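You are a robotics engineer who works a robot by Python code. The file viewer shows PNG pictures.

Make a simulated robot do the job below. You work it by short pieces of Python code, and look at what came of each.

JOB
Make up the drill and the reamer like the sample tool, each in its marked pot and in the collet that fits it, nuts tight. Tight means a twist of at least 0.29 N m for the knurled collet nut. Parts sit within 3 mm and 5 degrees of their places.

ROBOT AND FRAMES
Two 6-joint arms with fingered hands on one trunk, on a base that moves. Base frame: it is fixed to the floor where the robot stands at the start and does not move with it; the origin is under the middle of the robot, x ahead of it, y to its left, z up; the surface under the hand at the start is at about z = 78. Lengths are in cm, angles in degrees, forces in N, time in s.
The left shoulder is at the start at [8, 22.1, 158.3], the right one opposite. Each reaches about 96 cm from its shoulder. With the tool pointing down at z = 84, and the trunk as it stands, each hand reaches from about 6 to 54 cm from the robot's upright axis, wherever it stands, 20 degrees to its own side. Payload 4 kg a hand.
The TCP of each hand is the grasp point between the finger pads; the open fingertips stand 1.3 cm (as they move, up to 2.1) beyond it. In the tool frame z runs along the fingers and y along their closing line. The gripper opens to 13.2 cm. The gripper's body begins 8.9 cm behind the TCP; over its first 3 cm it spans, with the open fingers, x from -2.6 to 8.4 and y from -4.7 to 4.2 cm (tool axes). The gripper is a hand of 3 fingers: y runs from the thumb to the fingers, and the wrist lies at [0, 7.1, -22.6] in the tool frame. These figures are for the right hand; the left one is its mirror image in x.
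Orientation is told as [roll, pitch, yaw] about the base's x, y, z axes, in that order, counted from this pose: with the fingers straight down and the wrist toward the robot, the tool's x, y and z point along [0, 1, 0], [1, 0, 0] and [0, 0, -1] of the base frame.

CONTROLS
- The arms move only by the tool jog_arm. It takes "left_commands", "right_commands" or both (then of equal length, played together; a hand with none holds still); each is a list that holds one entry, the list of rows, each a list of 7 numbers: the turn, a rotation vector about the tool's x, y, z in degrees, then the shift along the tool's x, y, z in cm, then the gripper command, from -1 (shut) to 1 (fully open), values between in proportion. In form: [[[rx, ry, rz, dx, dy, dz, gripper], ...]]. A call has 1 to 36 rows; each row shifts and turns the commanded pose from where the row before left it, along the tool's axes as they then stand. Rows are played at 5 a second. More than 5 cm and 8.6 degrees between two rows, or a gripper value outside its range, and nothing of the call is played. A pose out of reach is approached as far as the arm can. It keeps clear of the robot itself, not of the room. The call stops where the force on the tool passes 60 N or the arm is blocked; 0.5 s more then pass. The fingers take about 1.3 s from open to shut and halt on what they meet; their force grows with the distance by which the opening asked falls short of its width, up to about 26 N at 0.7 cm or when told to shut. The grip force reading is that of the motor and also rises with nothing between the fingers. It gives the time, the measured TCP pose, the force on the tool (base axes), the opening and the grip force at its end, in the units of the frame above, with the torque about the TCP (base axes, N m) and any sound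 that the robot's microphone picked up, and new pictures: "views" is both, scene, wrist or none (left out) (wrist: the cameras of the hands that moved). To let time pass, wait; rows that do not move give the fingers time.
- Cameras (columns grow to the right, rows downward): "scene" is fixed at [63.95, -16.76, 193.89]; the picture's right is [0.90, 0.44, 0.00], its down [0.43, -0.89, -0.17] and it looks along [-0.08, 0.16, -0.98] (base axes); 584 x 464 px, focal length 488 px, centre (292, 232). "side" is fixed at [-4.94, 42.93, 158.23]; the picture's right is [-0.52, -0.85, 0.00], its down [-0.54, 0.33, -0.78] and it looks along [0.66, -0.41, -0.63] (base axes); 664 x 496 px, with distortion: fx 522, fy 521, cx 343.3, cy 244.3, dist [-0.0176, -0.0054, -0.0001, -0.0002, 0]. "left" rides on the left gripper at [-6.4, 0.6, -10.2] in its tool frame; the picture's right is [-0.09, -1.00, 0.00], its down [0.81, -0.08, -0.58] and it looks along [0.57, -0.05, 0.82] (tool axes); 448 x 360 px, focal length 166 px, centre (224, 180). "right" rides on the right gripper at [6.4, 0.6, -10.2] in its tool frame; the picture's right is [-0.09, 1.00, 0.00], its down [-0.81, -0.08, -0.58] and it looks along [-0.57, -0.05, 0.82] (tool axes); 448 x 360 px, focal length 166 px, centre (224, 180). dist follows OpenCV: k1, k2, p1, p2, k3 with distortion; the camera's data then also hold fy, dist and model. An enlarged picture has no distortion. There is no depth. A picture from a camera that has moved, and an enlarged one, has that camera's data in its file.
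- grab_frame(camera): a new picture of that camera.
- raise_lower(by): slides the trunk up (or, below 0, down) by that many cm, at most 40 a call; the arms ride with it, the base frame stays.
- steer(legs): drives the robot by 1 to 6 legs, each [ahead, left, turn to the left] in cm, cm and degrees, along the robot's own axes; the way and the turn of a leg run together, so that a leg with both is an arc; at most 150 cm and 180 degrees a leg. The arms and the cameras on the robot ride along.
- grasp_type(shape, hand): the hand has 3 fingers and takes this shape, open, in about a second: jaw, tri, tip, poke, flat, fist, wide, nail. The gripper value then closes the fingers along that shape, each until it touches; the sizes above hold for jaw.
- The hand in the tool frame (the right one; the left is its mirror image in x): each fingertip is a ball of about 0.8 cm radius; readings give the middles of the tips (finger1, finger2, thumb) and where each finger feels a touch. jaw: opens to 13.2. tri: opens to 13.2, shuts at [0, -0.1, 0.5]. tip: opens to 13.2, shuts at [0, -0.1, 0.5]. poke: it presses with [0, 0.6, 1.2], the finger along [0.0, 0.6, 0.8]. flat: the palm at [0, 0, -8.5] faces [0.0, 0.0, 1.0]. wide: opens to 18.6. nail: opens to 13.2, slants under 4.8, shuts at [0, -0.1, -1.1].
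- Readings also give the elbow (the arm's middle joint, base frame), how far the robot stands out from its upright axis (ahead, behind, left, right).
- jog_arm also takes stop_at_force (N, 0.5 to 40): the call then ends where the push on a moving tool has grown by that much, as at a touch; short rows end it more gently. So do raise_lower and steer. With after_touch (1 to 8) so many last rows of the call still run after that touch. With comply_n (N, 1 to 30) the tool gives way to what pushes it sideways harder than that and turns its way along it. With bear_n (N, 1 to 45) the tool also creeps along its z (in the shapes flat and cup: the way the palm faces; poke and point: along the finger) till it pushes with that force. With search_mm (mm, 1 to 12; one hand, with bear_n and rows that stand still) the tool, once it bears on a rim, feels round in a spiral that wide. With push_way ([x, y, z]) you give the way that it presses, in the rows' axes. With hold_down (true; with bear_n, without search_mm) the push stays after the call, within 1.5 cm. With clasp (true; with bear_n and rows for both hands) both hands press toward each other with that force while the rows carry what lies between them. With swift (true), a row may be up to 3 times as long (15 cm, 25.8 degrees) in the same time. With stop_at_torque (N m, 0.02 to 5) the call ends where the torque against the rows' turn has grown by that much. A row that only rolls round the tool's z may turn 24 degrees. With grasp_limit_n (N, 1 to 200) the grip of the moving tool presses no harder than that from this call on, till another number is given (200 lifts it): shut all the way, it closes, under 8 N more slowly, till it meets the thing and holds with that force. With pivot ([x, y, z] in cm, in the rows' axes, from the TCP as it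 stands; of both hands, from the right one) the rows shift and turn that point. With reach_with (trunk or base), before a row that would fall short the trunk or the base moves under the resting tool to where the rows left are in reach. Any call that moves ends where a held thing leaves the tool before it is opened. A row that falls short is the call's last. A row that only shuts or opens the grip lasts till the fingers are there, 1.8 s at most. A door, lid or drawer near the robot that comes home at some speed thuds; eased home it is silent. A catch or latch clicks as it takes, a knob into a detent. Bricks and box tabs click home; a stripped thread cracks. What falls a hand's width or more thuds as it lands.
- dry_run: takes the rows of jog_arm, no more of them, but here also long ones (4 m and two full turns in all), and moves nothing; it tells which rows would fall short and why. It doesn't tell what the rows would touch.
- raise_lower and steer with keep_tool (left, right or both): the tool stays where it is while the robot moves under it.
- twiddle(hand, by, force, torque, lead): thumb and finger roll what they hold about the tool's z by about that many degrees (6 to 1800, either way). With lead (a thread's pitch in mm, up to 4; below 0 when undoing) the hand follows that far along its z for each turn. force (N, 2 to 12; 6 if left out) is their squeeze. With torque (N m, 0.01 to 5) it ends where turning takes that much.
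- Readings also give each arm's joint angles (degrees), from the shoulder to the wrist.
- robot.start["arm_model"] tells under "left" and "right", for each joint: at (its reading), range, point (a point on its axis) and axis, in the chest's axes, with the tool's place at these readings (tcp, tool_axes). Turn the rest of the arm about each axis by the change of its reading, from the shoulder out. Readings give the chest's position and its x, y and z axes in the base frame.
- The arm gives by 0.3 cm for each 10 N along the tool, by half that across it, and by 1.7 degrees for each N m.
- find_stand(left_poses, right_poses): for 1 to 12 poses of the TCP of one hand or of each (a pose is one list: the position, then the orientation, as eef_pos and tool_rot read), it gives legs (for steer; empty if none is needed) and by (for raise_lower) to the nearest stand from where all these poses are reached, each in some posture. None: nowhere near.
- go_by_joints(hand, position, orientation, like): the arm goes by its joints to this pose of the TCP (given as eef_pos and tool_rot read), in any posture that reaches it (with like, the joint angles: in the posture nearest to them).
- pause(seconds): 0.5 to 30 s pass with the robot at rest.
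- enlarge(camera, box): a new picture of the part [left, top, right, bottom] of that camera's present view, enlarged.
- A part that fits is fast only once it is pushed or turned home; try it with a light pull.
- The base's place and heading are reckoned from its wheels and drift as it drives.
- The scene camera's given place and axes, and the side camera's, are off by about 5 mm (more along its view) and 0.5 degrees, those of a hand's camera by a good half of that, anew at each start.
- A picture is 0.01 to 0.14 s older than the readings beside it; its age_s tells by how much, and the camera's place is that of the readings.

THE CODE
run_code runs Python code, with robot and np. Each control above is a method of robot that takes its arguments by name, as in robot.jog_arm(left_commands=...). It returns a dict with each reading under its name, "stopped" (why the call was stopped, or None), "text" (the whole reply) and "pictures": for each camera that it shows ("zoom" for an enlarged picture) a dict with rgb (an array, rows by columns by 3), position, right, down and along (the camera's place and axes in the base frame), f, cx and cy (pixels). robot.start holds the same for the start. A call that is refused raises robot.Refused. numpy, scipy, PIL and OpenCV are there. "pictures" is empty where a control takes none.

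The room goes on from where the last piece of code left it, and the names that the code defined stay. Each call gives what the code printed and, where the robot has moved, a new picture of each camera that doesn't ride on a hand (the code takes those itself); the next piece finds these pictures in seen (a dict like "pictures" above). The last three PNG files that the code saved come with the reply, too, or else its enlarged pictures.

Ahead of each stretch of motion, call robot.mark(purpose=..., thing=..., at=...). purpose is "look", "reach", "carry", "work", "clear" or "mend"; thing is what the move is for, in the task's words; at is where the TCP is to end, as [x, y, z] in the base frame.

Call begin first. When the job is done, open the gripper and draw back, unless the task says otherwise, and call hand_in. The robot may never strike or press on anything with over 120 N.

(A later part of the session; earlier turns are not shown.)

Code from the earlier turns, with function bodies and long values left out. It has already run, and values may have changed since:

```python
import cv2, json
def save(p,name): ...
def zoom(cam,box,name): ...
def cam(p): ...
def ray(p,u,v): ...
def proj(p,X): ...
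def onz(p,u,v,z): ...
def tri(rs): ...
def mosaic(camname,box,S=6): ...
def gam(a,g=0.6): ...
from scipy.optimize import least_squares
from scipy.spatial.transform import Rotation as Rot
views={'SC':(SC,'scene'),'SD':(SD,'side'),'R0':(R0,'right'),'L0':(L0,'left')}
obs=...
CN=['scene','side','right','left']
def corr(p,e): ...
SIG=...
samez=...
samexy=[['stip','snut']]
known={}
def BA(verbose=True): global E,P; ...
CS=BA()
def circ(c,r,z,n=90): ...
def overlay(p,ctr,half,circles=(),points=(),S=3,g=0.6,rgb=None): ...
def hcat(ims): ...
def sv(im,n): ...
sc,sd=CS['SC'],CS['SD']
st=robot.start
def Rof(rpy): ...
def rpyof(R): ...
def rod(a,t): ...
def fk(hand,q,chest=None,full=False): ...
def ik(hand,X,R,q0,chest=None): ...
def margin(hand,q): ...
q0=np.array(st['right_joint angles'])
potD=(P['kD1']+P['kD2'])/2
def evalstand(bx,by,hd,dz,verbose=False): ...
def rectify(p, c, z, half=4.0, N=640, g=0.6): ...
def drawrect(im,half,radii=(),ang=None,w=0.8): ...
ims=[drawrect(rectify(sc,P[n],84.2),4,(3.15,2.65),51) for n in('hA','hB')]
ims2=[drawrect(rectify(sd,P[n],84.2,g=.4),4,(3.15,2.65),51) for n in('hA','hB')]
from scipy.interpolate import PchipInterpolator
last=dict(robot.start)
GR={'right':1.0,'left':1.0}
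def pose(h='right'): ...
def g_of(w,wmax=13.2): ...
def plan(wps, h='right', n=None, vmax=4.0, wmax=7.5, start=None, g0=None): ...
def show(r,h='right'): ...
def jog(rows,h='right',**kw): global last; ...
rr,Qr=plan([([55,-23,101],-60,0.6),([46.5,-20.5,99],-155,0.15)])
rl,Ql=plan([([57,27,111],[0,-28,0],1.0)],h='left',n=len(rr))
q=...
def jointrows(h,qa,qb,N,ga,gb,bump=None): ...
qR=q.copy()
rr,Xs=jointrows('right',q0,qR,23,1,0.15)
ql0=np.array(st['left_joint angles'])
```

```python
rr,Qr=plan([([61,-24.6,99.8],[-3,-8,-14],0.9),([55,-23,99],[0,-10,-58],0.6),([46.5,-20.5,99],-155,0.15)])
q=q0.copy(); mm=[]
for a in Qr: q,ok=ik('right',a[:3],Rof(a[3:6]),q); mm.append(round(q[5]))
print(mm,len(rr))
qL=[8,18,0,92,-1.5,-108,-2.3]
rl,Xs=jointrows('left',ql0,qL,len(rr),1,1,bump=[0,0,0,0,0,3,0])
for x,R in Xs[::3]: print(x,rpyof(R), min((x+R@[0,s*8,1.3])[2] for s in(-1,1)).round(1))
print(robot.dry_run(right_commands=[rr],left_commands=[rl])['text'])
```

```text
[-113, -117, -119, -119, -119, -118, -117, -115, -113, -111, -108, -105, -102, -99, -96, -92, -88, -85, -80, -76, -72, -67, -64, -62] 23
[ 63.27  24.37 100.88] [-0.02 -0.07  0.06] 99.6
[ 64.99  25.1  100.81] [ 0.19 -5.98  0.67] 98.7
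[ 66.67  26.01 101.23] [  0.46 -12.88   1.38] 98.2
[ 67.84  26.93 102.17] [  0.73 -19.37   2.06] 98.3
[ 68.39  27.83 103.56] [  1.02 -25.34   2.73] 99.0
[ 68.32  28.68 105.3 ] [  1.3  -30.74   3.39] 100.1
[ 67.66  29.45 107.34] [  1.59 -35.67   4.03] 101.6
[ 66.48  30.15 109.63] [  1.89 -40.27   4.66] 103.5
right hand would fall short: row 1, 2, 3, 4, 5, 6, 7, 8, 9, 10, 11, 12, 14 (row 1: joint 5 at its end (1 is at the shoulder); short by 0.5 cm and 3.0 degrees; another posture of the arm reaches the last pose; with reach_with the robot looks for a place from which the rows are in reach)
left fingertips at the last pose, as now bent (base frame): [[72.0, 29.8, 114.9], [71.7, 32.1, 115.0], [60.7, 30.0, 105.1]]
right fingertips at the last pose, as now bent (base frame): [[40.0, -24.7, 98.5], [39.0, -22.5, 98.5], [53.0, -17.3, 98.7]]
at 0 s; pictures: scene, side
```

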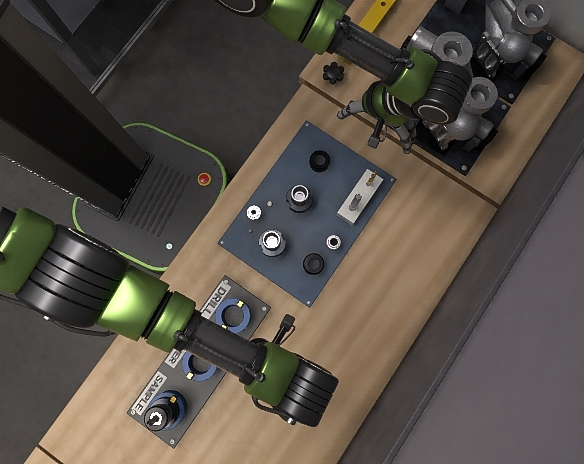

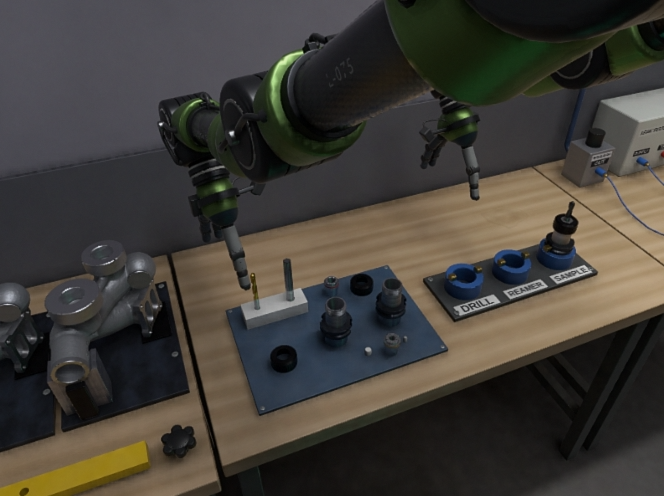

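```python
rr,Xs=jointrows('right',q0,qR,23,1,0.15,bump=[0,0,0,0,0,-9,0])
print(min(min((x+R@[0,s*8,1.3])[2] for s in(-1,1)) for x,R in Xs), np.linalg.norm(np.array(rr)[:,:3],axis=1).max())
rl,Xl=jointrows('left',ql0,[8,11,0,102,-1.5,-108,-2.3],len(rr),1,1,bump=[0,0,0,0,0,2,0])
print(Xl[-1][0],min(min((x+R@[0,s*8,1.3])[2] for s in(-1,1)) for x,R in Xl))
d=robot.dry_run(right_commands=[rr],left_commands=[rl]); print(d['text'])
if 'fall short' not in d['text']:
    robot.mark(purpose='reach',thing='first tool holder',at=[53,-3.5,99])
    last=robot.jog_arm(right_commands=[rr],left_commands=[rl]); GR['right']=0.15
    show(last); show(last,'left')
```

```text
90.2650586975927 8.581849612092048
[ 62.3   29.87 111.22] 97.72129783844454
every row is in reach
left fingertips at the last pose, as now bent (base frame): [[68.1, 29.2, 115.9], [67.8, 31.6, 116.0], [57.3, 29.5, 105.5]]
right fingertips at the last pose, as now bent (base frame): [[40.2, -24.6, 98.4], [39.2, -22.4, 98.4], [53.3, -17.3, 98.4]]
t 6.2 stop None | eef_pos=[46.51, -20.38, 98.76] tool_rot=[0.0, -0.3, -154.9] force=[0.3, -0.5, 0.2] ft_torque=[-0.04, -0.02, 0.01] opening=7.52 grip_force=0.0 joint angles=[2.4, -9.6, 0.0, 107.2, 19.4, -62.5, 149.0]
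    ["left joints allow a turn about the tool's z of: [160.0, -170.0]", "right joints allow a turn about the tool's z of: [10.0, -90.0]", 'right_fingertips: [[1.21, 4.64, 0.53], [-1.2, 4.67, 0.47], [0.05, -4.7, 0.35]]'] chest z 158.29
t 6.2 stop None | eef_pos=[62.19, 29.99, 111.16] tool_rot=[2.0, -44.7, 4.5] force=[0.6, 0.8, 0.1] ft_torque=[0.01, -0.01, -0.01] opening=13.17 grip_force=0.1 joint angles=[8.0, 10.9, 0.0, 102.3, -1.4, -108.2, -2.4]
    ["left joints allow a turn about the tool's z of: [160.0, -170.0]", "right joints allow a turn about the tool's z of: [10.0, -90.0]", 'left_fingertips: [[-1.15, 7.36, 0.48], [1.22, 7.36, 0.46], [0.02, -7.51, 0.45]]'] chest z 158.29
at 6 s; pictures: scene, side
```

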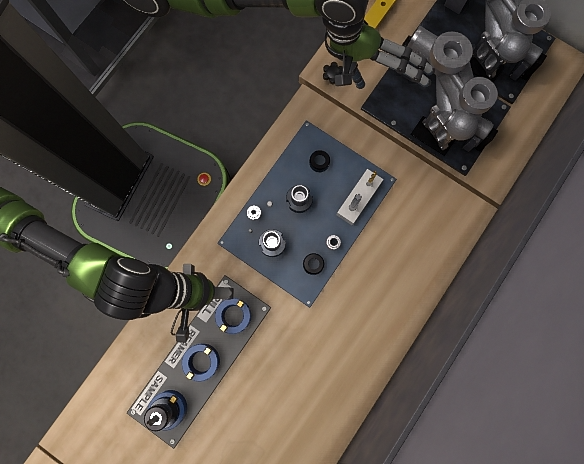

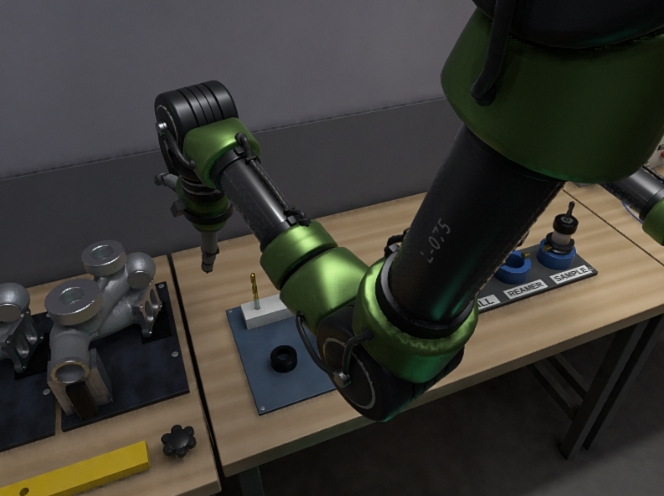

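```python
R1=mosaic('right',[0,0,448,300],S=4); sv(gam(R1['rgb'],0.75),'z1.png')
SC2=mosaic('scene',[160,280,270,400]); sv(gam(SC2['rgb']),'z2.png')
c=corr(R1,E['right'])
for n in P:
    u=proj(c,P[n])
    if 0<u[0]<1792 and 0<u[1]<1200 and (P[n]-c['position'])@c['along']>0: print(n,u.round(0))
```

```text
b_fl [336. 964.]
b_fr [353. 842.]
b_nl [411. 984.]
b_nr [438. 868.]
cR [375. 785.]
cY [769. 856.]
drill [ 264. 1109.]
drillhole [378. 951.]
hA [559. 996.]
hB [607. 842.]
kD1 [717. 453.]
kD2 [791. 259.]
kR1 [884.  11.]
m_fl [333. 937.]
m_fr [388. 469.]
m_nl [ 680. 1031.]
m_nr [899. 705.]
nA [589. 988.]
nB [434. 678.]
p_fl [608. 412.]
p_nl [851. 541.]
pegL [728. 856.]
pegS [781. 765.]
potD [757. 355.]
ream [ 249. 1062.]
reamhole [390. 885.]
at 6 s; pictures: z1.png, z2.png
```

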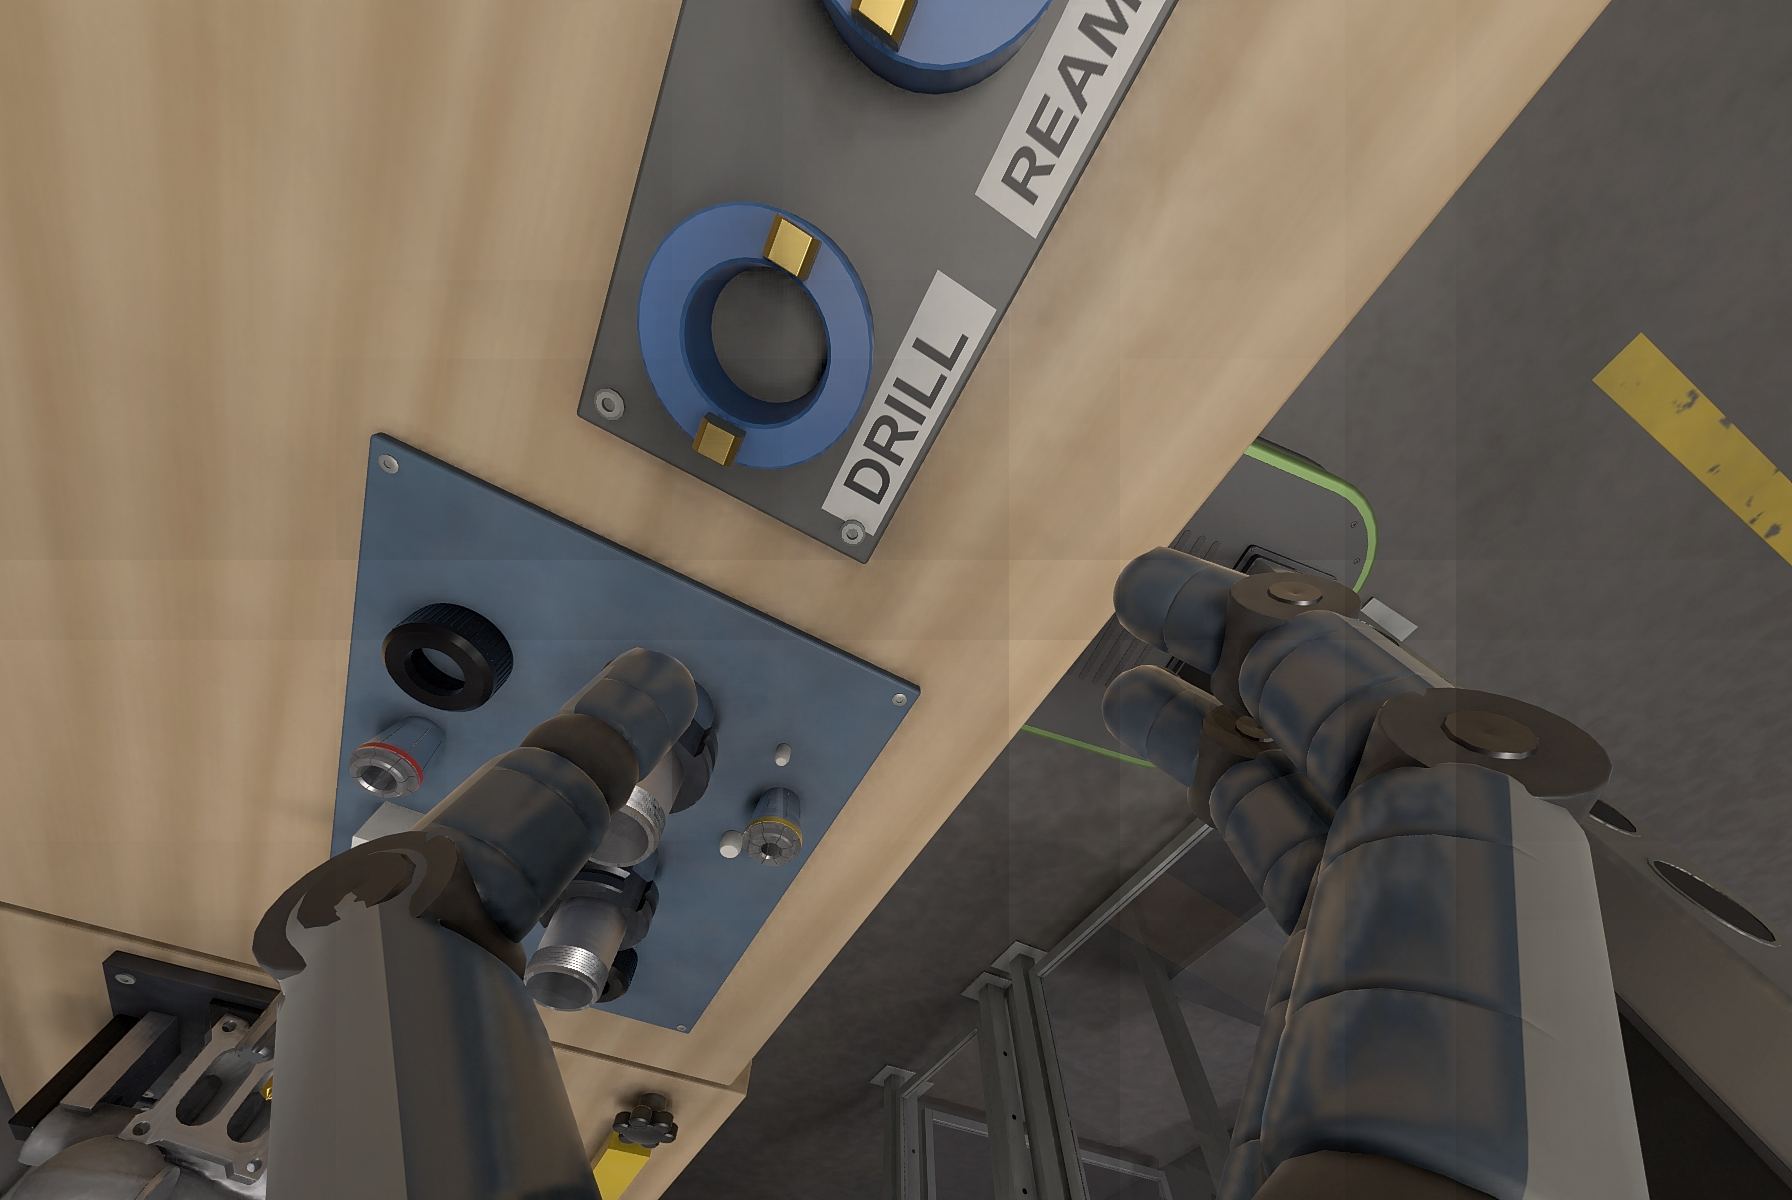

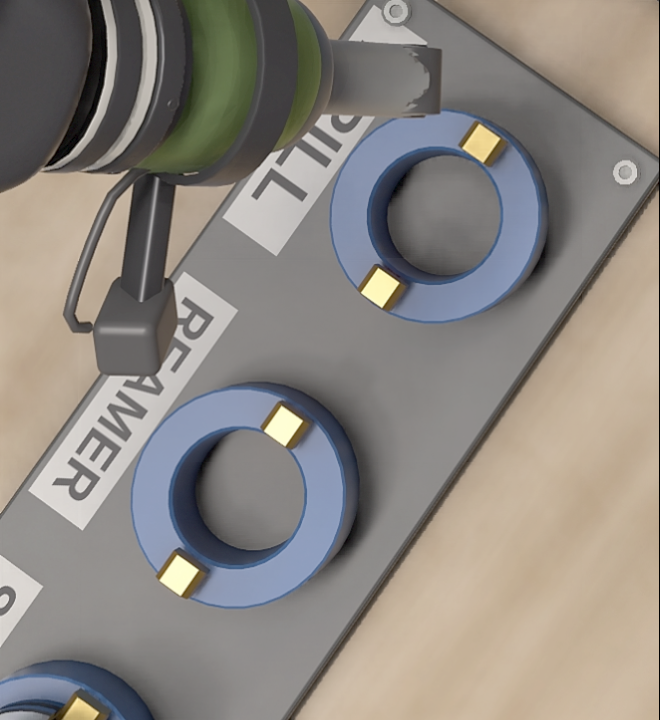

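```python
views['R1']=(R1,'right')
obs=[o for o in obs if not(o[0]=='SC' and o[1]=='kD2')]
off=np.array([45*6,170*6])
obs+=[('SC','kD2',tuple(off+[381.5,286.5]),1.5),('SC','kR1',tuple(off+[286,425]),1.5)]
obs+=[('R1','p_fl',(609,404),1),('R1','p_nl',(852.5,533),1),('R1','m_fr',(388,463.5),1),('R1','m_nr',(899,699.5),1),('R1','m_nl',(681,1028),1.5),('R1','kD1',(717,444),1),('R1','kD2',(792,249),1),('R1','cR',(375,779),1.5),('R1','cY',(769,851),1.5),('R1','nB',(437,672),3),('R1','hA',(560,989),2),('R1','pegL',(729,850),2),('R1','pegS',(782,759),2.5)]
CS=BA()
robot.mark(purpose='reach',thing='first tool holder',at=[53,-3.5,98.8])
r=robot.steer(legs=[[6.5,17,0]]); last=r; show(r); show(r,'left'); print(r['robot x, y, heading'])
```

```text
cost 23.452873629952443 {'scene': array([ 0.25, -0.2 , -0.79, -0.19,  0.11,  0.54]), 'side': array([ 0.13, -0.11, -0.64, -0.1 , -0.2 ,  0.02]), 'right': array([-0.02, -0.05,  0.23, -0.01,  0.07,  0.04]), 'left': array([ 0.  , -0.14, -0.25,  0.08,  0.02, -0.04])}
outliers []
b_fl [70.05 21.95 81.73] [0.11 0.19 0.25]
b_fr [67.93  9.15 81.73] [0.1  0.14 0.25]
b_nl [65.53 22.65 81.74] [0.1  0.19 0.25]
b_nr [63.53  9.84 81.72] [0.09 0.14 0.25]
cR [65.67  2.84 82.88] [0.08 0.11 0.24]
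cY [45.79  1.21 82.89] [0.08 0.1  0.24]
drill [67.2  19.38 91.45] [0.11 0.17 0.25]
drillhole [67.34 19.4  81.75] [0.15 0.19 0.29]
hA [54.12  8.58 88.64] [0.07 0.13 0.22]
hB [52.98 -3.56 88.64] [0.07 0.09 0.22]
kD1 [ 52.49 -19.09  83.84] [0.04 0.04 0.24]
kD2 [ 51.46 -25.48  83.84] [0.04 0.04 0.24]
kR1 [ 50.56 -31.47  83.85] [0.05 0.07 0.24]
kR2 [ 49.51 -37.85  83.84] [0.06 0.09 0.24]
kS1 [ 48.58 -43.84  83.85] [0.08 0.12 0.24]
m_fl [72.22 23.78 78.82] [0.12 0.2  0.25]
m_fr [ 66.44 -12.08  78.82] [0.07 0.06 0.25]
m_nl [47.27 27.8  78.82] [0.11 0.21 0.25]
m_nr [41.52 -8.06 78.82] [0.08 0.07 0.25]
nA [54.26 20.02 81.21] [0.09 0.17 0.25]
nB [63.58 -3.52 81.22] [0.07 0.09 0.25]
p_fl [ 57.61 -17.84  79.38] [0.04 0.04 0.25]
p_fr [ 51.93 -53.01  79.39] [0.08 0.15 0.25]
p_nl [ 46.72 -16.08  79.39] [0.06 0.05 0.25]
p_nr [ 41.02 -51.28  79.39] [0.1  0.15 0.25]
pegL [47.82  5.21 79.87] [0.1  0.13 0.27]
pegS [46.54 -2.71 79.77] [0.1  0.11 0.27]
potD [ 52.   -22.39  82.55] [0.1  0.11 0.29]
ream [66.23 12.45 92.28] [0.1  0.15 0.22]
reamhole [66.22 12.44 81.68] [0.14 0.17 0.3 ]
snut [ 48.02 -47.05  90.62] [0.08 0.14 0.24]
stip [ 48.04 -47.04  95.49] [0.09 0.14 0.22]
t 8.5 stop None | eef_pos=[52.9, -3.3, 98.81] tool_rot=[0.0, -0.3, -154.8] force=[-0.5, -0.3, 0.1] ft_torque=[0.05, 0.01, -0.02] opening=7.52 grip_force=0.1 joint angles=[2.3, -9.6, 0.0, 107.3, 19.3, -62.5, 149.0]
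    ['right_fingertips: [[1.21, 4.64, 0.53], [-1.2, 4.67, 0.47], [0.05, -4.7, 0.35]]'] chest z 158.24
t 8.5 stop None | eef_pos=[68.58, 47.25, 111.15] tool_rot=[2.3, -44.8, 4.8] force=[-0.3, -0.3, -0.3] ft_torque=[0.0, 0.01, -0.01] opening=13.17 grip_force=0.0 joint angles=[8.1, 10.8, 0.0, 102.4, -1.4, -108.3, -2.5]
    ['left_fingertips: [[-1.15, 7.36, 0.48], [1.22, 7.36, 0.46], [0.02, -7.51, 0.45]]'] chest z 158.24
[6.59, 17.07, 0.3]
at 9 s; pictures: scene, side
```

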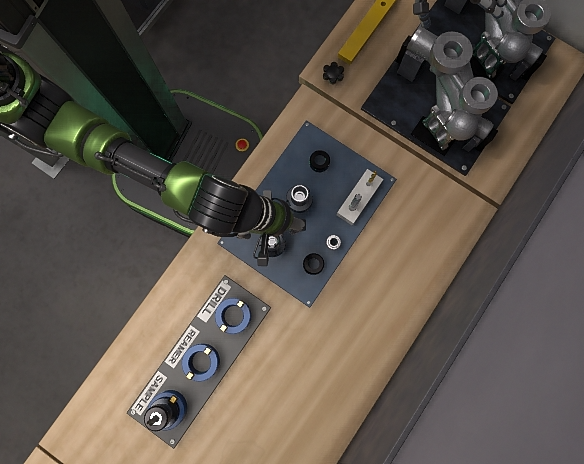

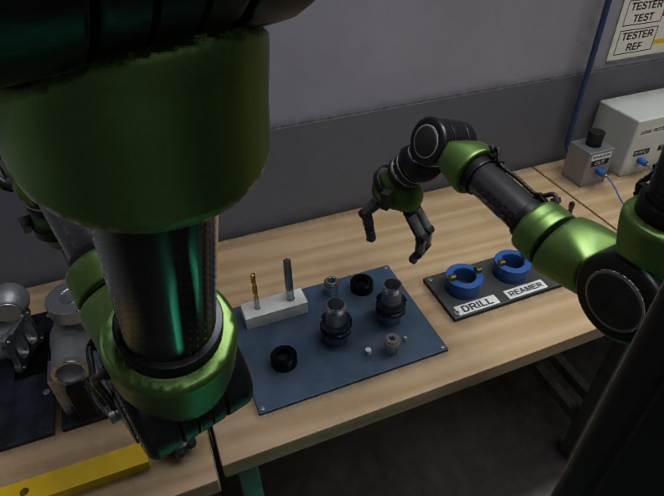

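```python
R2=mosaic('right',[0,0,448,360],S=4); sv(gam(R2['rgb'],0.7),'z1.png')
c=corr(R2,E['right'])
for n in P:
    u=proj(c,P[n])
    if 0<u[0]<1792 and 0<u[1]<1440 and (P[n]-c['position'])@c['along']>0: print(n,u.round(0))
zz=zoom('side',[345,160,455,275],'z2.png')
```

```text
b_fl [438. 799.]
b_fr [480. 607.]
b_nl [525. 828.]
b_nr [582. 649.]
cR [528. 497.]
cY [1014.  619.]
drill [378. 932.]
drillhole [491. 778.]
hA [764. 779.]
hB [895. 496.]
m_fl [426. 778.]
m_nl [818. 913.]
m_nr [1188.  418.]
nA [736. 838.]
nB [617. 334.]
p_nl [1200.  118.]
pegL [932. 648.]
pegS [1027.  505.]
ream [377. 838.]
reamhole [519. 677.]
at 9 s; pictures: z1.png, z2.png
```

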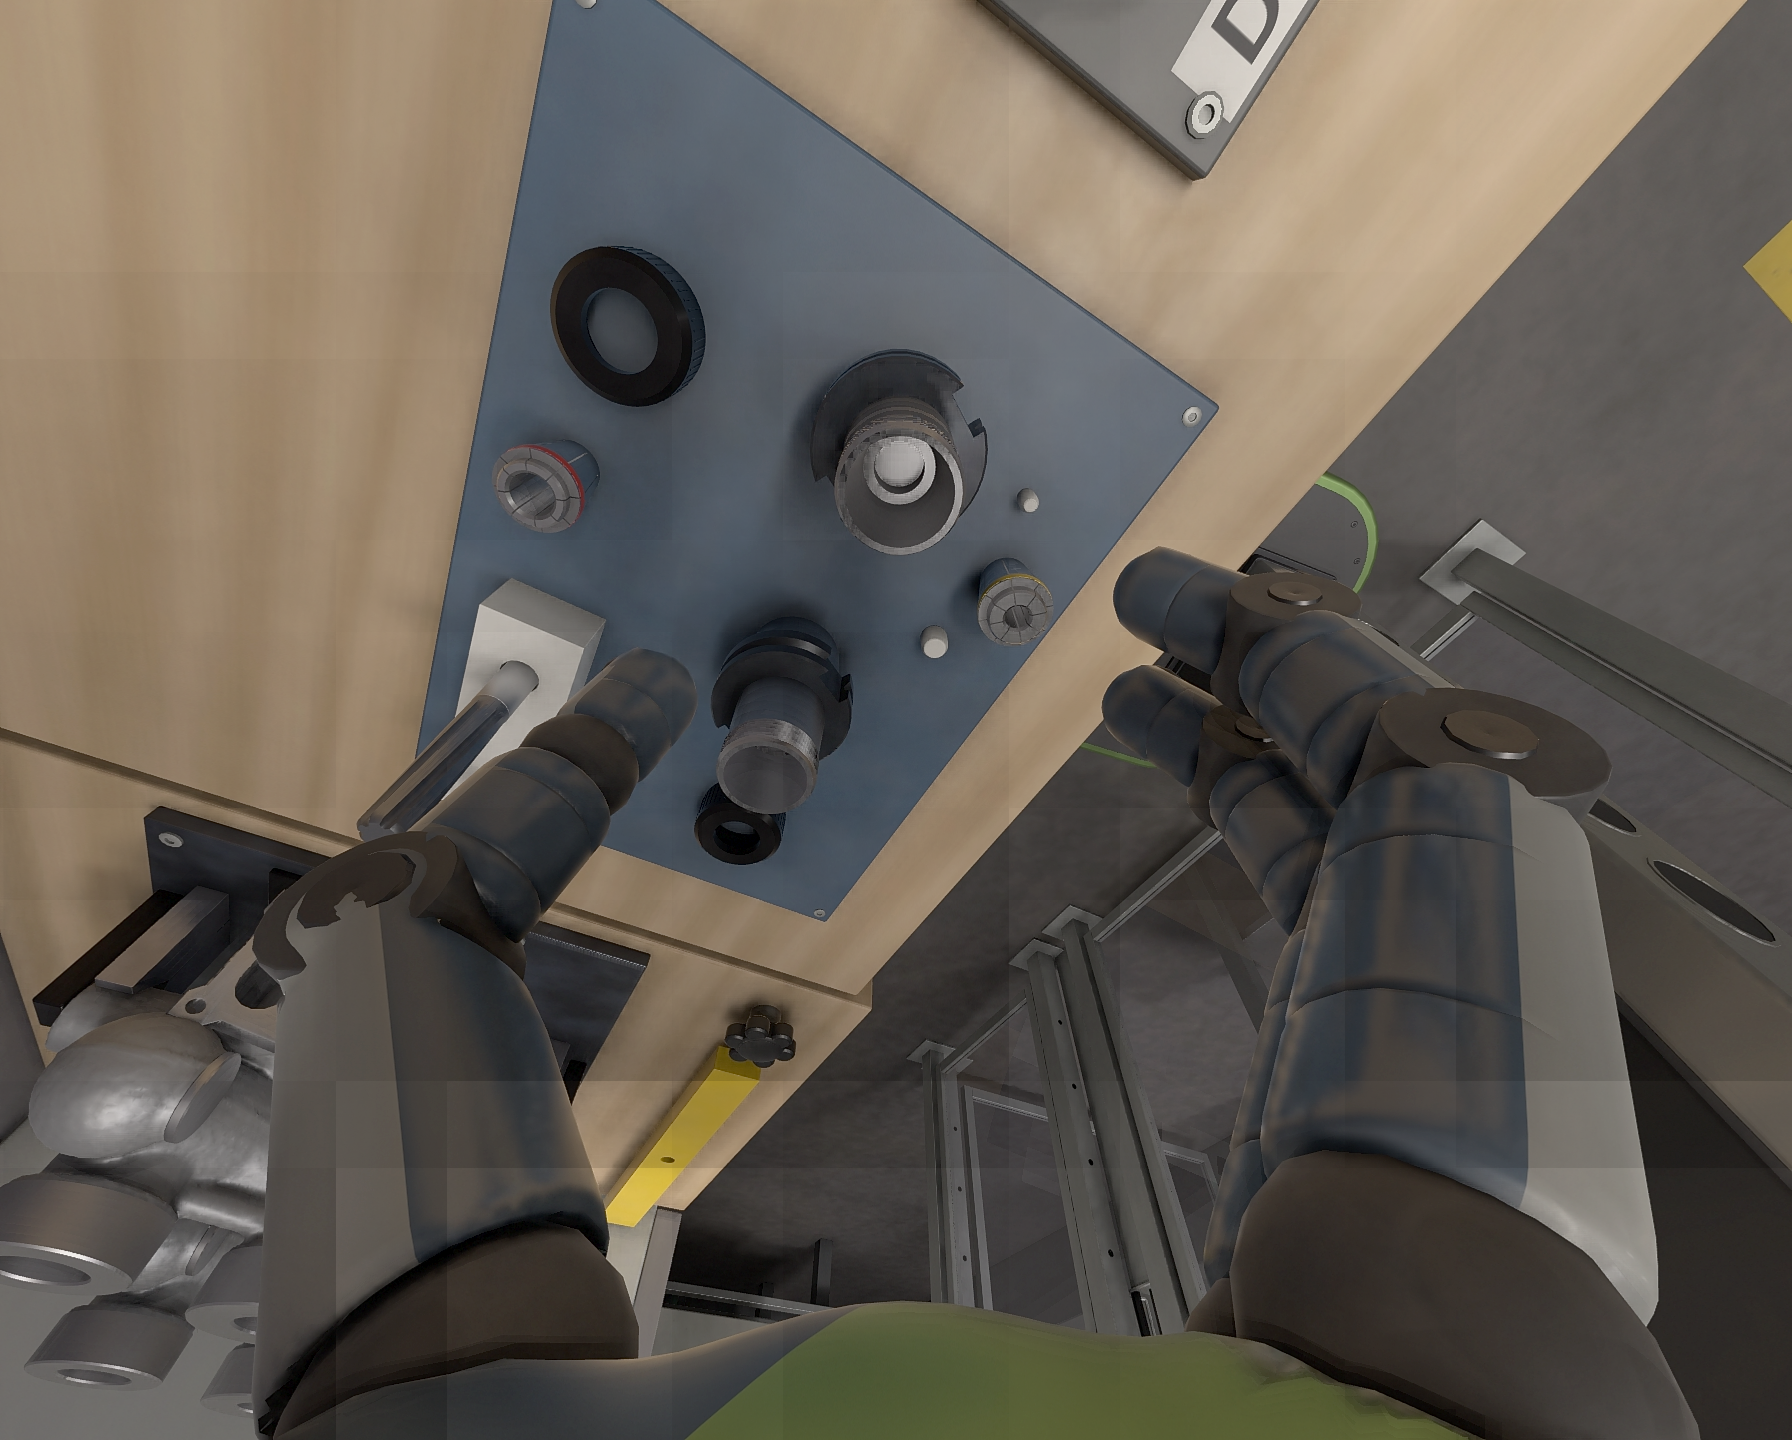

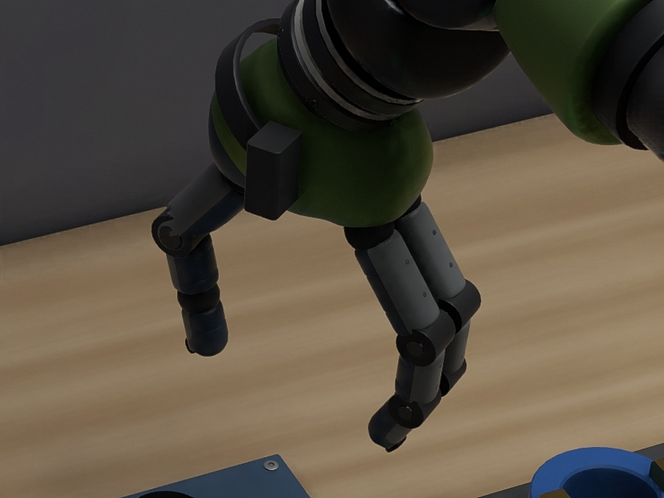

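```python
PRE={'R0','L0','R1'}
def drift(p,d):
    Rz=Rot.from_euler('z',d[2],degrees=True).as_matrix(); c0=np.array([6.5,17,0]); q=dict(p)
    q['position']=Rz@(p['position']-c0)+c0+[d[0],d[1],0]
    for k in('right','down','along'): q[k]=Rz@p[k]
    return q
def BA(verbose=True):
    global E,P,DR
    names=sorted({o[1] for o in obs}); ix={n:i for i,n in enumerate(names)}
    X0=[]
    for n in names:
        rs=[ray(views[o[0]][0],*o[2]) for o in obs if o[1]==n]
        X0.append(P[n] if n in P else tri(rs)[0])
    vn=list(views); o=27+6*len(vn)
    byv={v:[ob for ob in obs if ob[0]==v] for v in vn}; ob2=sum(byv.values(),[])
    arr={v:(np.array([ix[b[1]] for b in l]),np.array([b[2] for b in l],float),np.array([b[3] for b in l],float)[:,None]) for v,l in byv.items()}
    def res(x,det=False):
        e={c:x[6*i:6*i+6] for i,c in enumerate(CN)}; d=x[24:27]
        ve=x[27:o].reshape(-1,6); X=x[o:].reshape(-1,3)
        cs={v:corr(views[v][0],e[views[v][1]]+ve[i]) for i,v in enumerate(vn)}
        for v in vn:
            if v in PRE or views[v][1] in('scene','side'): cs[v]=drift(cs[v],d)
        r=[((proj(cs[v],X[arr[v][0]])-arr[v][1])/arr[v][2]).ravel() for v in vn]
        if det: return np.concatenate(r).reshape(-1,2),cs
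        r+= [e[c]/np.array(SIG[c]) for c in CN]+[d/0.3]
        r+= [ve[i]/(np.array([.04,.04,.04,.07,.07,.07]) if views[v][1] in('left','right') else 1e-3) for i,v in enumerate(vn)]
        for g in samez:
            z=np.array([X[ix[n],2] for n in g]); r.append((z-z.mean())/0.03)
        for a,b in samexy: r.append((X[ix[a],:2]-X[ix[b],:2])/0.05)
        for n,(x_,s) in known.items():
            if n in ix: r.append((X[ix[n]]-x_)/np.array(s))
        return np.concatenate(r)
    x0=np.concatenate([np.concatenate([E[c] for c in CN]),np.zeros(3+6*len(vn)),np.ravel(X0)])
    s=least_squares(res,x0,loss='soft_l1',f_scale=2,x_scale='jac')
    E={c:s.x[6*i:6*i+6] for i,c in enumerate(CN)}; DR=s.x[24:27]
    P={n:s.x[o+3*i:o+3*i+3] for n,i in ix.items()}
    C=np.linalg.inv(s.jac.T@s.jac); sd_=np.sqrt(np.diag(C))
    r,cs=res(s.x,True)
    print('cost',round(s.cost,1),E,'drift',DR,'sd right',sd_[12:18])
    print('outliers',[(o_[0],o_[1],(ri*o_[3]).round(1)) for o_,ri in zip(ob2,r) if np.abs(ri).max()>2])
    if verbose:
        for n,i in ix.items():
            if verbose is True or n in verbose: print(n,P[n],sd_[o+3*i:o+3*i+3])
    return cs
views['R2']=(R2,'right')
obs+=[('R2','p_nl',(1205,114),1),('R2','m_nr',(1191.5,415),1),('R2','m_nl',(819.5,912.5),1.2),('R2','cR',(530,494.5),1.5),('R2','cY',(1016.5,617),1.5),('R2','nB',(619.5,331.5),2),('R2','hB',(898.5,494),2),('R2','hA',(765,778),2),('R2','pegL',(933.5,646),2),('R2','b_fr',(479.5,604),1.5),('R2','b_nr',(584.5,647),2),('R2','nA',(737,836),2.5)]
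KEY=['hA','hB','cY','cR','nA','nB','drill','ream','kD1','kD2','kR1','kR2','m_nr','snut']
CS=BA(KEY)
c=CS['R2']; sv(hcat([drawrect(rectify(c,P['hB'],P['hB'][2],3,g=.6),3,(1.63,1.9)),drawrect(rectify(c,P['hB'],84.05,4,g=.5),4,(3.15,),51)]),'z1.png')
```

```text
cost 24.3 {'scene': array([ 0.25, -0.2 , -0.74, -0.19,  0.11,  0.54]), 'side': array([ 0.14, -0.14, -0.58, -0.11, -0.2 ,  0.03]), 'right': array([-0.03, -0.06,  0.23, -0.01,  0.05,  0.03]), 'left': array([ 0.  , -0.14, -0.27,  0.08,  0.02, -0.04])} drift [-0.05 -0.08 -0.04] sd right [0.07 0.11 0.15 0.09 0.11 0.11]
outliers []
cR [65.61  2.71 82.91] [0.08 0.09 0.24]
cY [45.75  1.09 82.91] [0.1  0.08 0.23]
drill [67.16 19.24 91.47] [0.11 0.13 0.25]
hA [54.08  8.46 88.67] [0.09 0.09 0.22]
hB [52.93 -3.67 88.67] [0.08 0.08 0.22]
kD1 [ 52.42 -19.2   83.86] [0.09 0.1  0.23]
kD2 [ 51.39 -25.59  83.86] [0.1  0.12 0.24]
kR1 [ 50.48 -31.58  83.87] [0.12 0.14 0.24]
kR2 [ 49.43 -37.95  83.85] [0.13 0.16 0.24]
m_nr [41.47 -8.18 78.84] [0.11 0.08 0.25]
nA [54.22 19.88 81.23] [0.1  0.13 0.24]
nB [63.52 -3.65 81.25] [0.08 0.08 0.24]
ream [66.18 12.3  92.3 ] [0.1  0.11 0.22]
snut [ 47.94 -47.14  90.62] [0.16 0.2  0.24]
at 9 s; pictures: z1.png
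```

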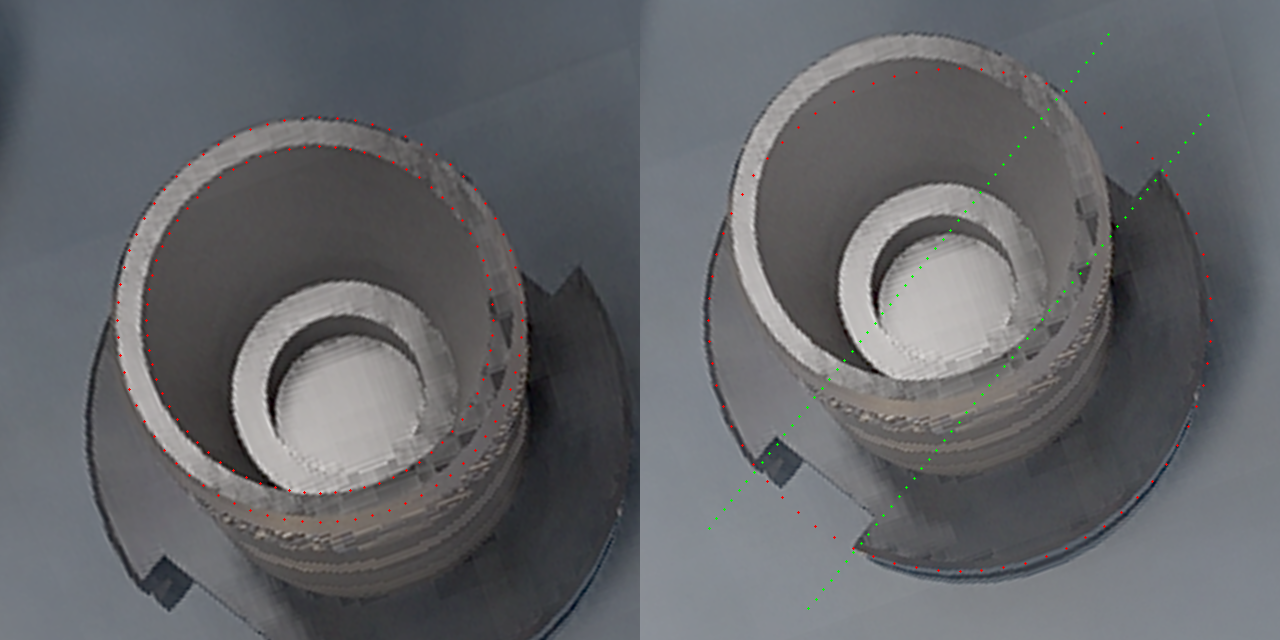

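```python
def tcp_for(xy,z,yaw,off=(0,0.11)):
    R=Rof([0,0,yaw]); return np.array([xy[0],xy[1],z])-R@np.array([off[0],off[1],0])
X=tcp_for(P['hB'],86.9,-155)
robot.mark(purpose='reach',thing='first tool holder',at=list(map(float,X)))
rows,_=plan([(X+[0,0,4],-155,g_of(6.2)),(X,-155,g_of(5.6))],vmax=3)
print(X,len(rows)); r=jog(rows)
def hz(box=(150,70,310,230),S=4): 
    m=mosaic('right',list(box),S=S); return m
R3=hz((110,60,340,250)); c=corr(R3,E['right'])
sv(hcat([gam(R3['rgb']),drawrect(rectify(c,P['hB'],P['hB'][2],3,g=.6),3,(1.63,1.9))]),'z1.png')
```

```text
[53.03 -3.63 86.9 ] 5
t 10.1 stop None | eef_pos=[53.75, -3.55, 89.39] tool_rot=[0.9, 4.5, -155.0] force=[0.3, -0.3, 48.0] ft_torque=[0.81, -1.85, -0.13] opening=5.77 grip_force=0.1 joint angles=[4.0, -8.1, 0.0, 88.4, 28.6, -43.4, 136.4]
    ["right joints allow a turn about the tool's z of: [10.0, -330.0]", 'right_fingertips: [[1.15, 3.6, 0.6], [-1.15, 3.57, 0.48], [-0.01, -3.9, 0.29]]', 'right_touch: [-, -, [-0.05, -4.24, 1.04]]'] chest z 158.36
at 12 s; pictures: scene, side, z1.png
```

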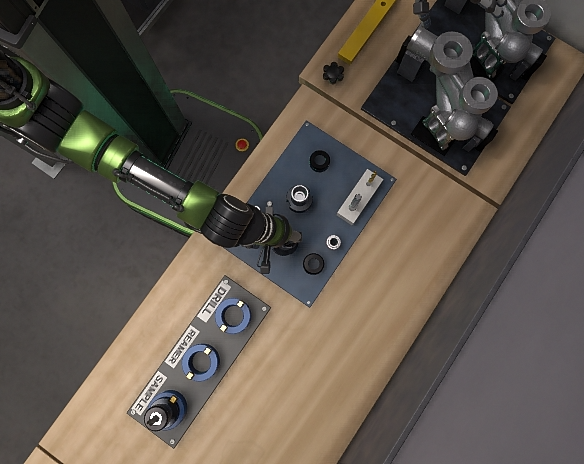

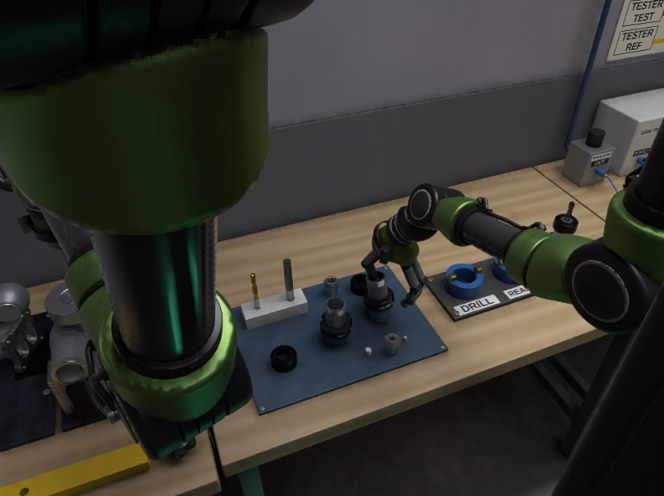

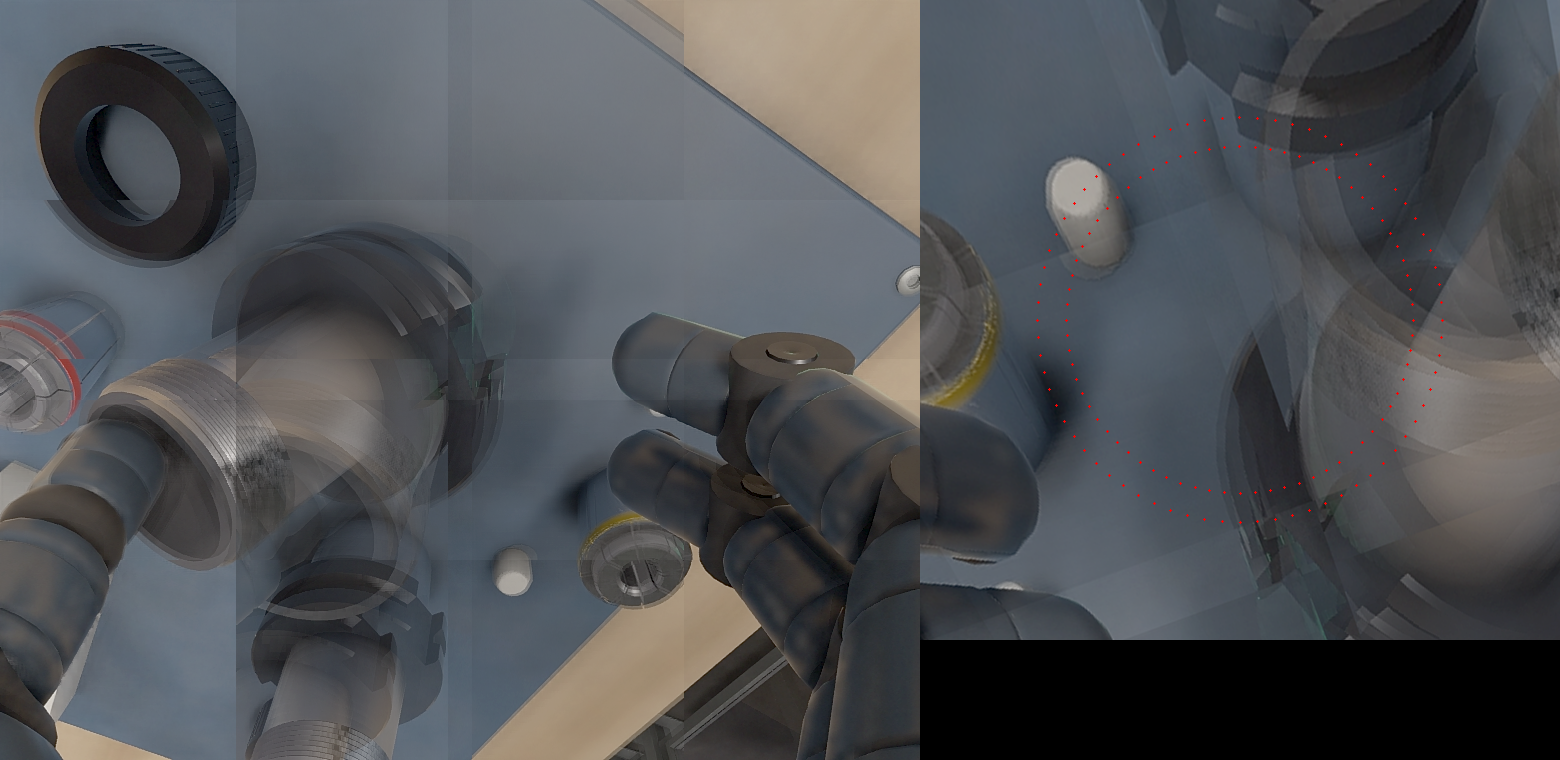

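```python
a=robot.grab_frame(camera='right'); print(a['text']); sv(cv2.resize(gam(a['pictures']['right']['rgb']),(896,720),interpolation=cv2.INTER_CUBIC),'z1.png')
zz=zoom('side',[325,235,445,345],'z2.png'); sv(gam(zz['rgb']),'z2.png')
zz=zoom('scene',[235,190,335,290],'z3.png'); sv(gam(zz['rgb']),'z3.png')
print(np.array(rows).round(2)); print(r['text'])
```

```text
taken
[[ 0.1  -0.    0.07  0.12 -0.    1.65  0.1 ]
 [ 0.15 -0.    0.1   0.18  0.    3.31  0.01]
 [ 0.05 -0.    0.03  0.06  0.    3.31 -0.07]
 [ 0.    0.    0.    0.    0.    2.48 -0.13]
 [ 0.    0.    0.    0.    0.    1.16 -0.15]]
clock: 10.1
left_eef_pos: [68.27, 47.34, 111.16]
left_tool_rot: [2.0, -44.9, 5.0]
left_force: [0.5, 0.9, 0.7]
left_ft_torque: [0.0, 0.01, 0.0]
left_opening: 13.17
left_grip_force: 0.0
left_shape: jaw
left_fingertips: [[-1.15, 7.36, 0.48], [1.22, 7.36, 0.46], [0.02, -7.51, 0.45]]
left_joint angles: [8.0, 10.9, 0.0, 101.9, -1.4, -108.0, -2.5]
left_elbow: [25.41, 40.63, 122.07]
right_eef_pos: [53.75, -3.55, 89.39]
right_tool_rot: [0.9, 4.5, -155.0]
right_force: [0.3, -0.3, 48.0]
right_ft_torque: [0.81, -1.85, -0.13]
right_opening: 5.77
right_grip_force: 0.1
right_shape: jaw
right_fingertips: [[1.15, 3.6, 0.6], [-1.15, 3.57, 0.48], [-0.01, -3.9, 0.29]]
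right_touch: [-, -, [-0.05, -4.24, 1.04]]
right_joint angles: [4.0, -8.1, 0.0, 88.4, 28.6, -43.4, 136.4]
right_elbow: [13.29, -4.97, 120.84]
right joints allow a turn about the tool's z of: [10.0, -330.0]
trunk travel left (down, up): [-83.6, 0.4]
robot x, y, heading: [6.57, 17.07, 0.2]
stands out: [68.8, 29.0, 33.1, 30.2]
chest position: [6.01, 17.21, 158.36]
chest axes: [[1.0, 0.0025, 0.0027], [-0.0025, 1.0, -0.0015], [-0.0027, 0.0015, 1.0]]
at 12 s; pictures: z1.png, z2.png, z3.png
```

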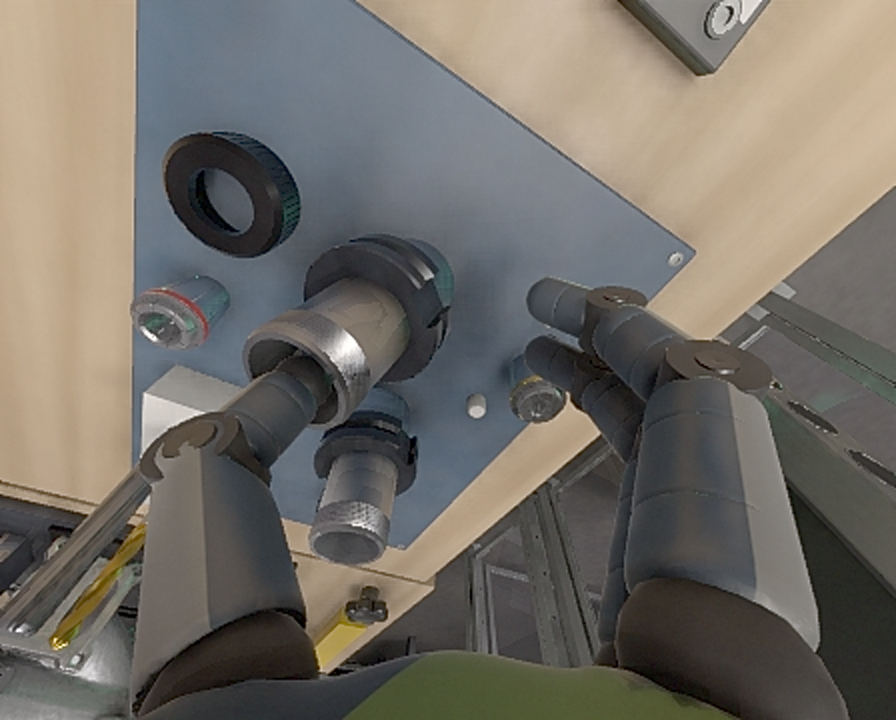

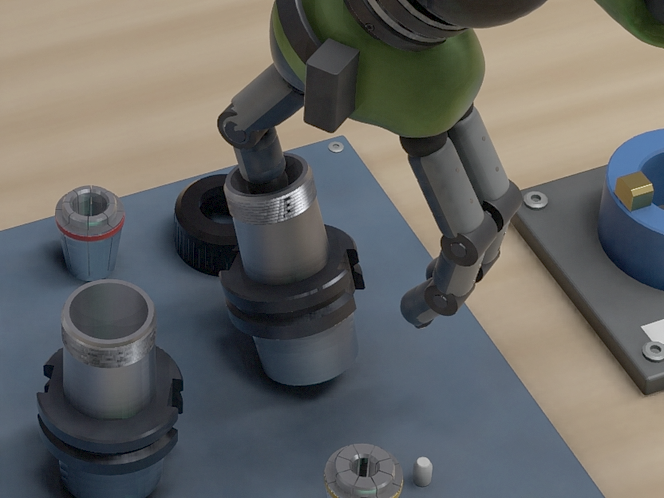

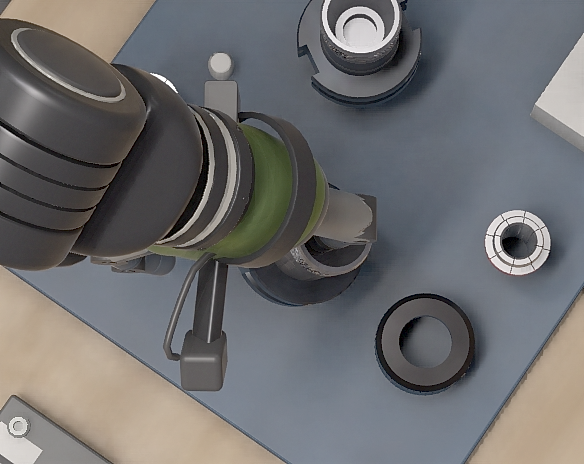

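```python
r=robot.pause(seconds=0.5); last=r; show(r)
def fixcam(p,name): return drift(corr(p,E[name]),DR)
def zc(camn,box):
    p=robot.enlarge(camera=camn,box=[int(b) for b in box])['pictures']['zoom']
    return corr(p,E[camn]) if camn in('left','right') else fixcam(p,camn)
zs=zc('side',[325,250,435,333]); zr=zc('right',[105,100,255,220]); zt=zc('scene',[240,205,337,282])
def circ3(c,ax,r,n=70):
    ax=np.array(ax)/np.linalg.norm(ax); u=np.cross(ax,[0,1,0.01]);u/=np.linalg.norm(u);v=np.cross(ax,u); t=np.linspace(0,2*np.pi,n)
    return np.array(c)+r*(np.outer(np.cos(t),u)+np.outer(np.sin(t),v))
def draw(p,curves,S=1,g=0.6,pts=()):
    im=cv2.resize(gam(p['rgb'],g),None,fx=S,fy=S,interpolation=cv2.INTER_CUBIC)
    for cv_ in curves:
        for q in proj(p,cv_)*S-0.5: cv2.circle(im,(int(round(q[0])),int(round(q[1]))),1,(255,0,0),-1)
    for X in pts:
        q=proj(p,X)*S-0.5; cv2.drawMarker(im,(int(round(q[0])),int(round(q[1]))),(0,255,0),cv2.MARKER_CROSS,12,1)
    return im
def holder(base,ax): 
    ax=np.array(ax)/np.linalg.norm(ax); return [circ3(base+ax*h,ax,r) for h,r in((0,2.15),(3.2,3.15),(5.3,3.15),(9.9,1.9))]
def tilted(xy,az,th):
    d=np.array([np.cos(np.radians(az)),np.sin(np.radians(az)),0]); th=np.radians(th); ax=d*np.sin(th)+np.array([0,0,np.cos(th)])
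    piv=np.array([xy[0],xy[1],78.75])+2.15*d
    return piv-2.15*(d*np.cos(th)-np.array([0,0,np.sin(th)])),ax
b,ax=tilted(P['hB'],25,20)
sv(draw(zs,holder(b,ax)),'z1.png'); sv(draw(zr,holder(b,ax),1.5),'z2.png'); sv(draw(zt,holder(b,ax)),'z3.png')
p,rp=pose(); print('tips',[p+Rof(rp)@t for t in last['right_fingertips']],'rim',b+ax*9.9)
```

```text
t 12.5 stop None | eef_pos=[53.08, -3.65, 87.03] tool_rot=[0.1, 0.2, -154.8] force=[-1.2, -1.7, 1.4] ft_torque=[0.01, -0.06, 0.05] opening=5.74 grip_force=0.1 joint angles=[3.2, -6.9, 0.0, 84.6, 26.0, -43.9, 138.4]
    ['right_mean force: [-1.1, -0.74, 0.97]', 'right_fingertips: [[1.15, 3.6, 0.6], [-1.15, 3.57, 0.48], [0.06, -3.96, 0.38]]', 'right_touch: [-, -, [-0.12, -4.46, 1.2]]'] chest z 158.22
tips [array([50.31, -6.22, 86.42]), array([49.36, -4.13, 86.54]), array([56.69, -2.02, 86.66])] rim [56.11 -2.19 88.79]
at 12 s; pictures: scene, side, z1.png, z2.png, z3.png
```

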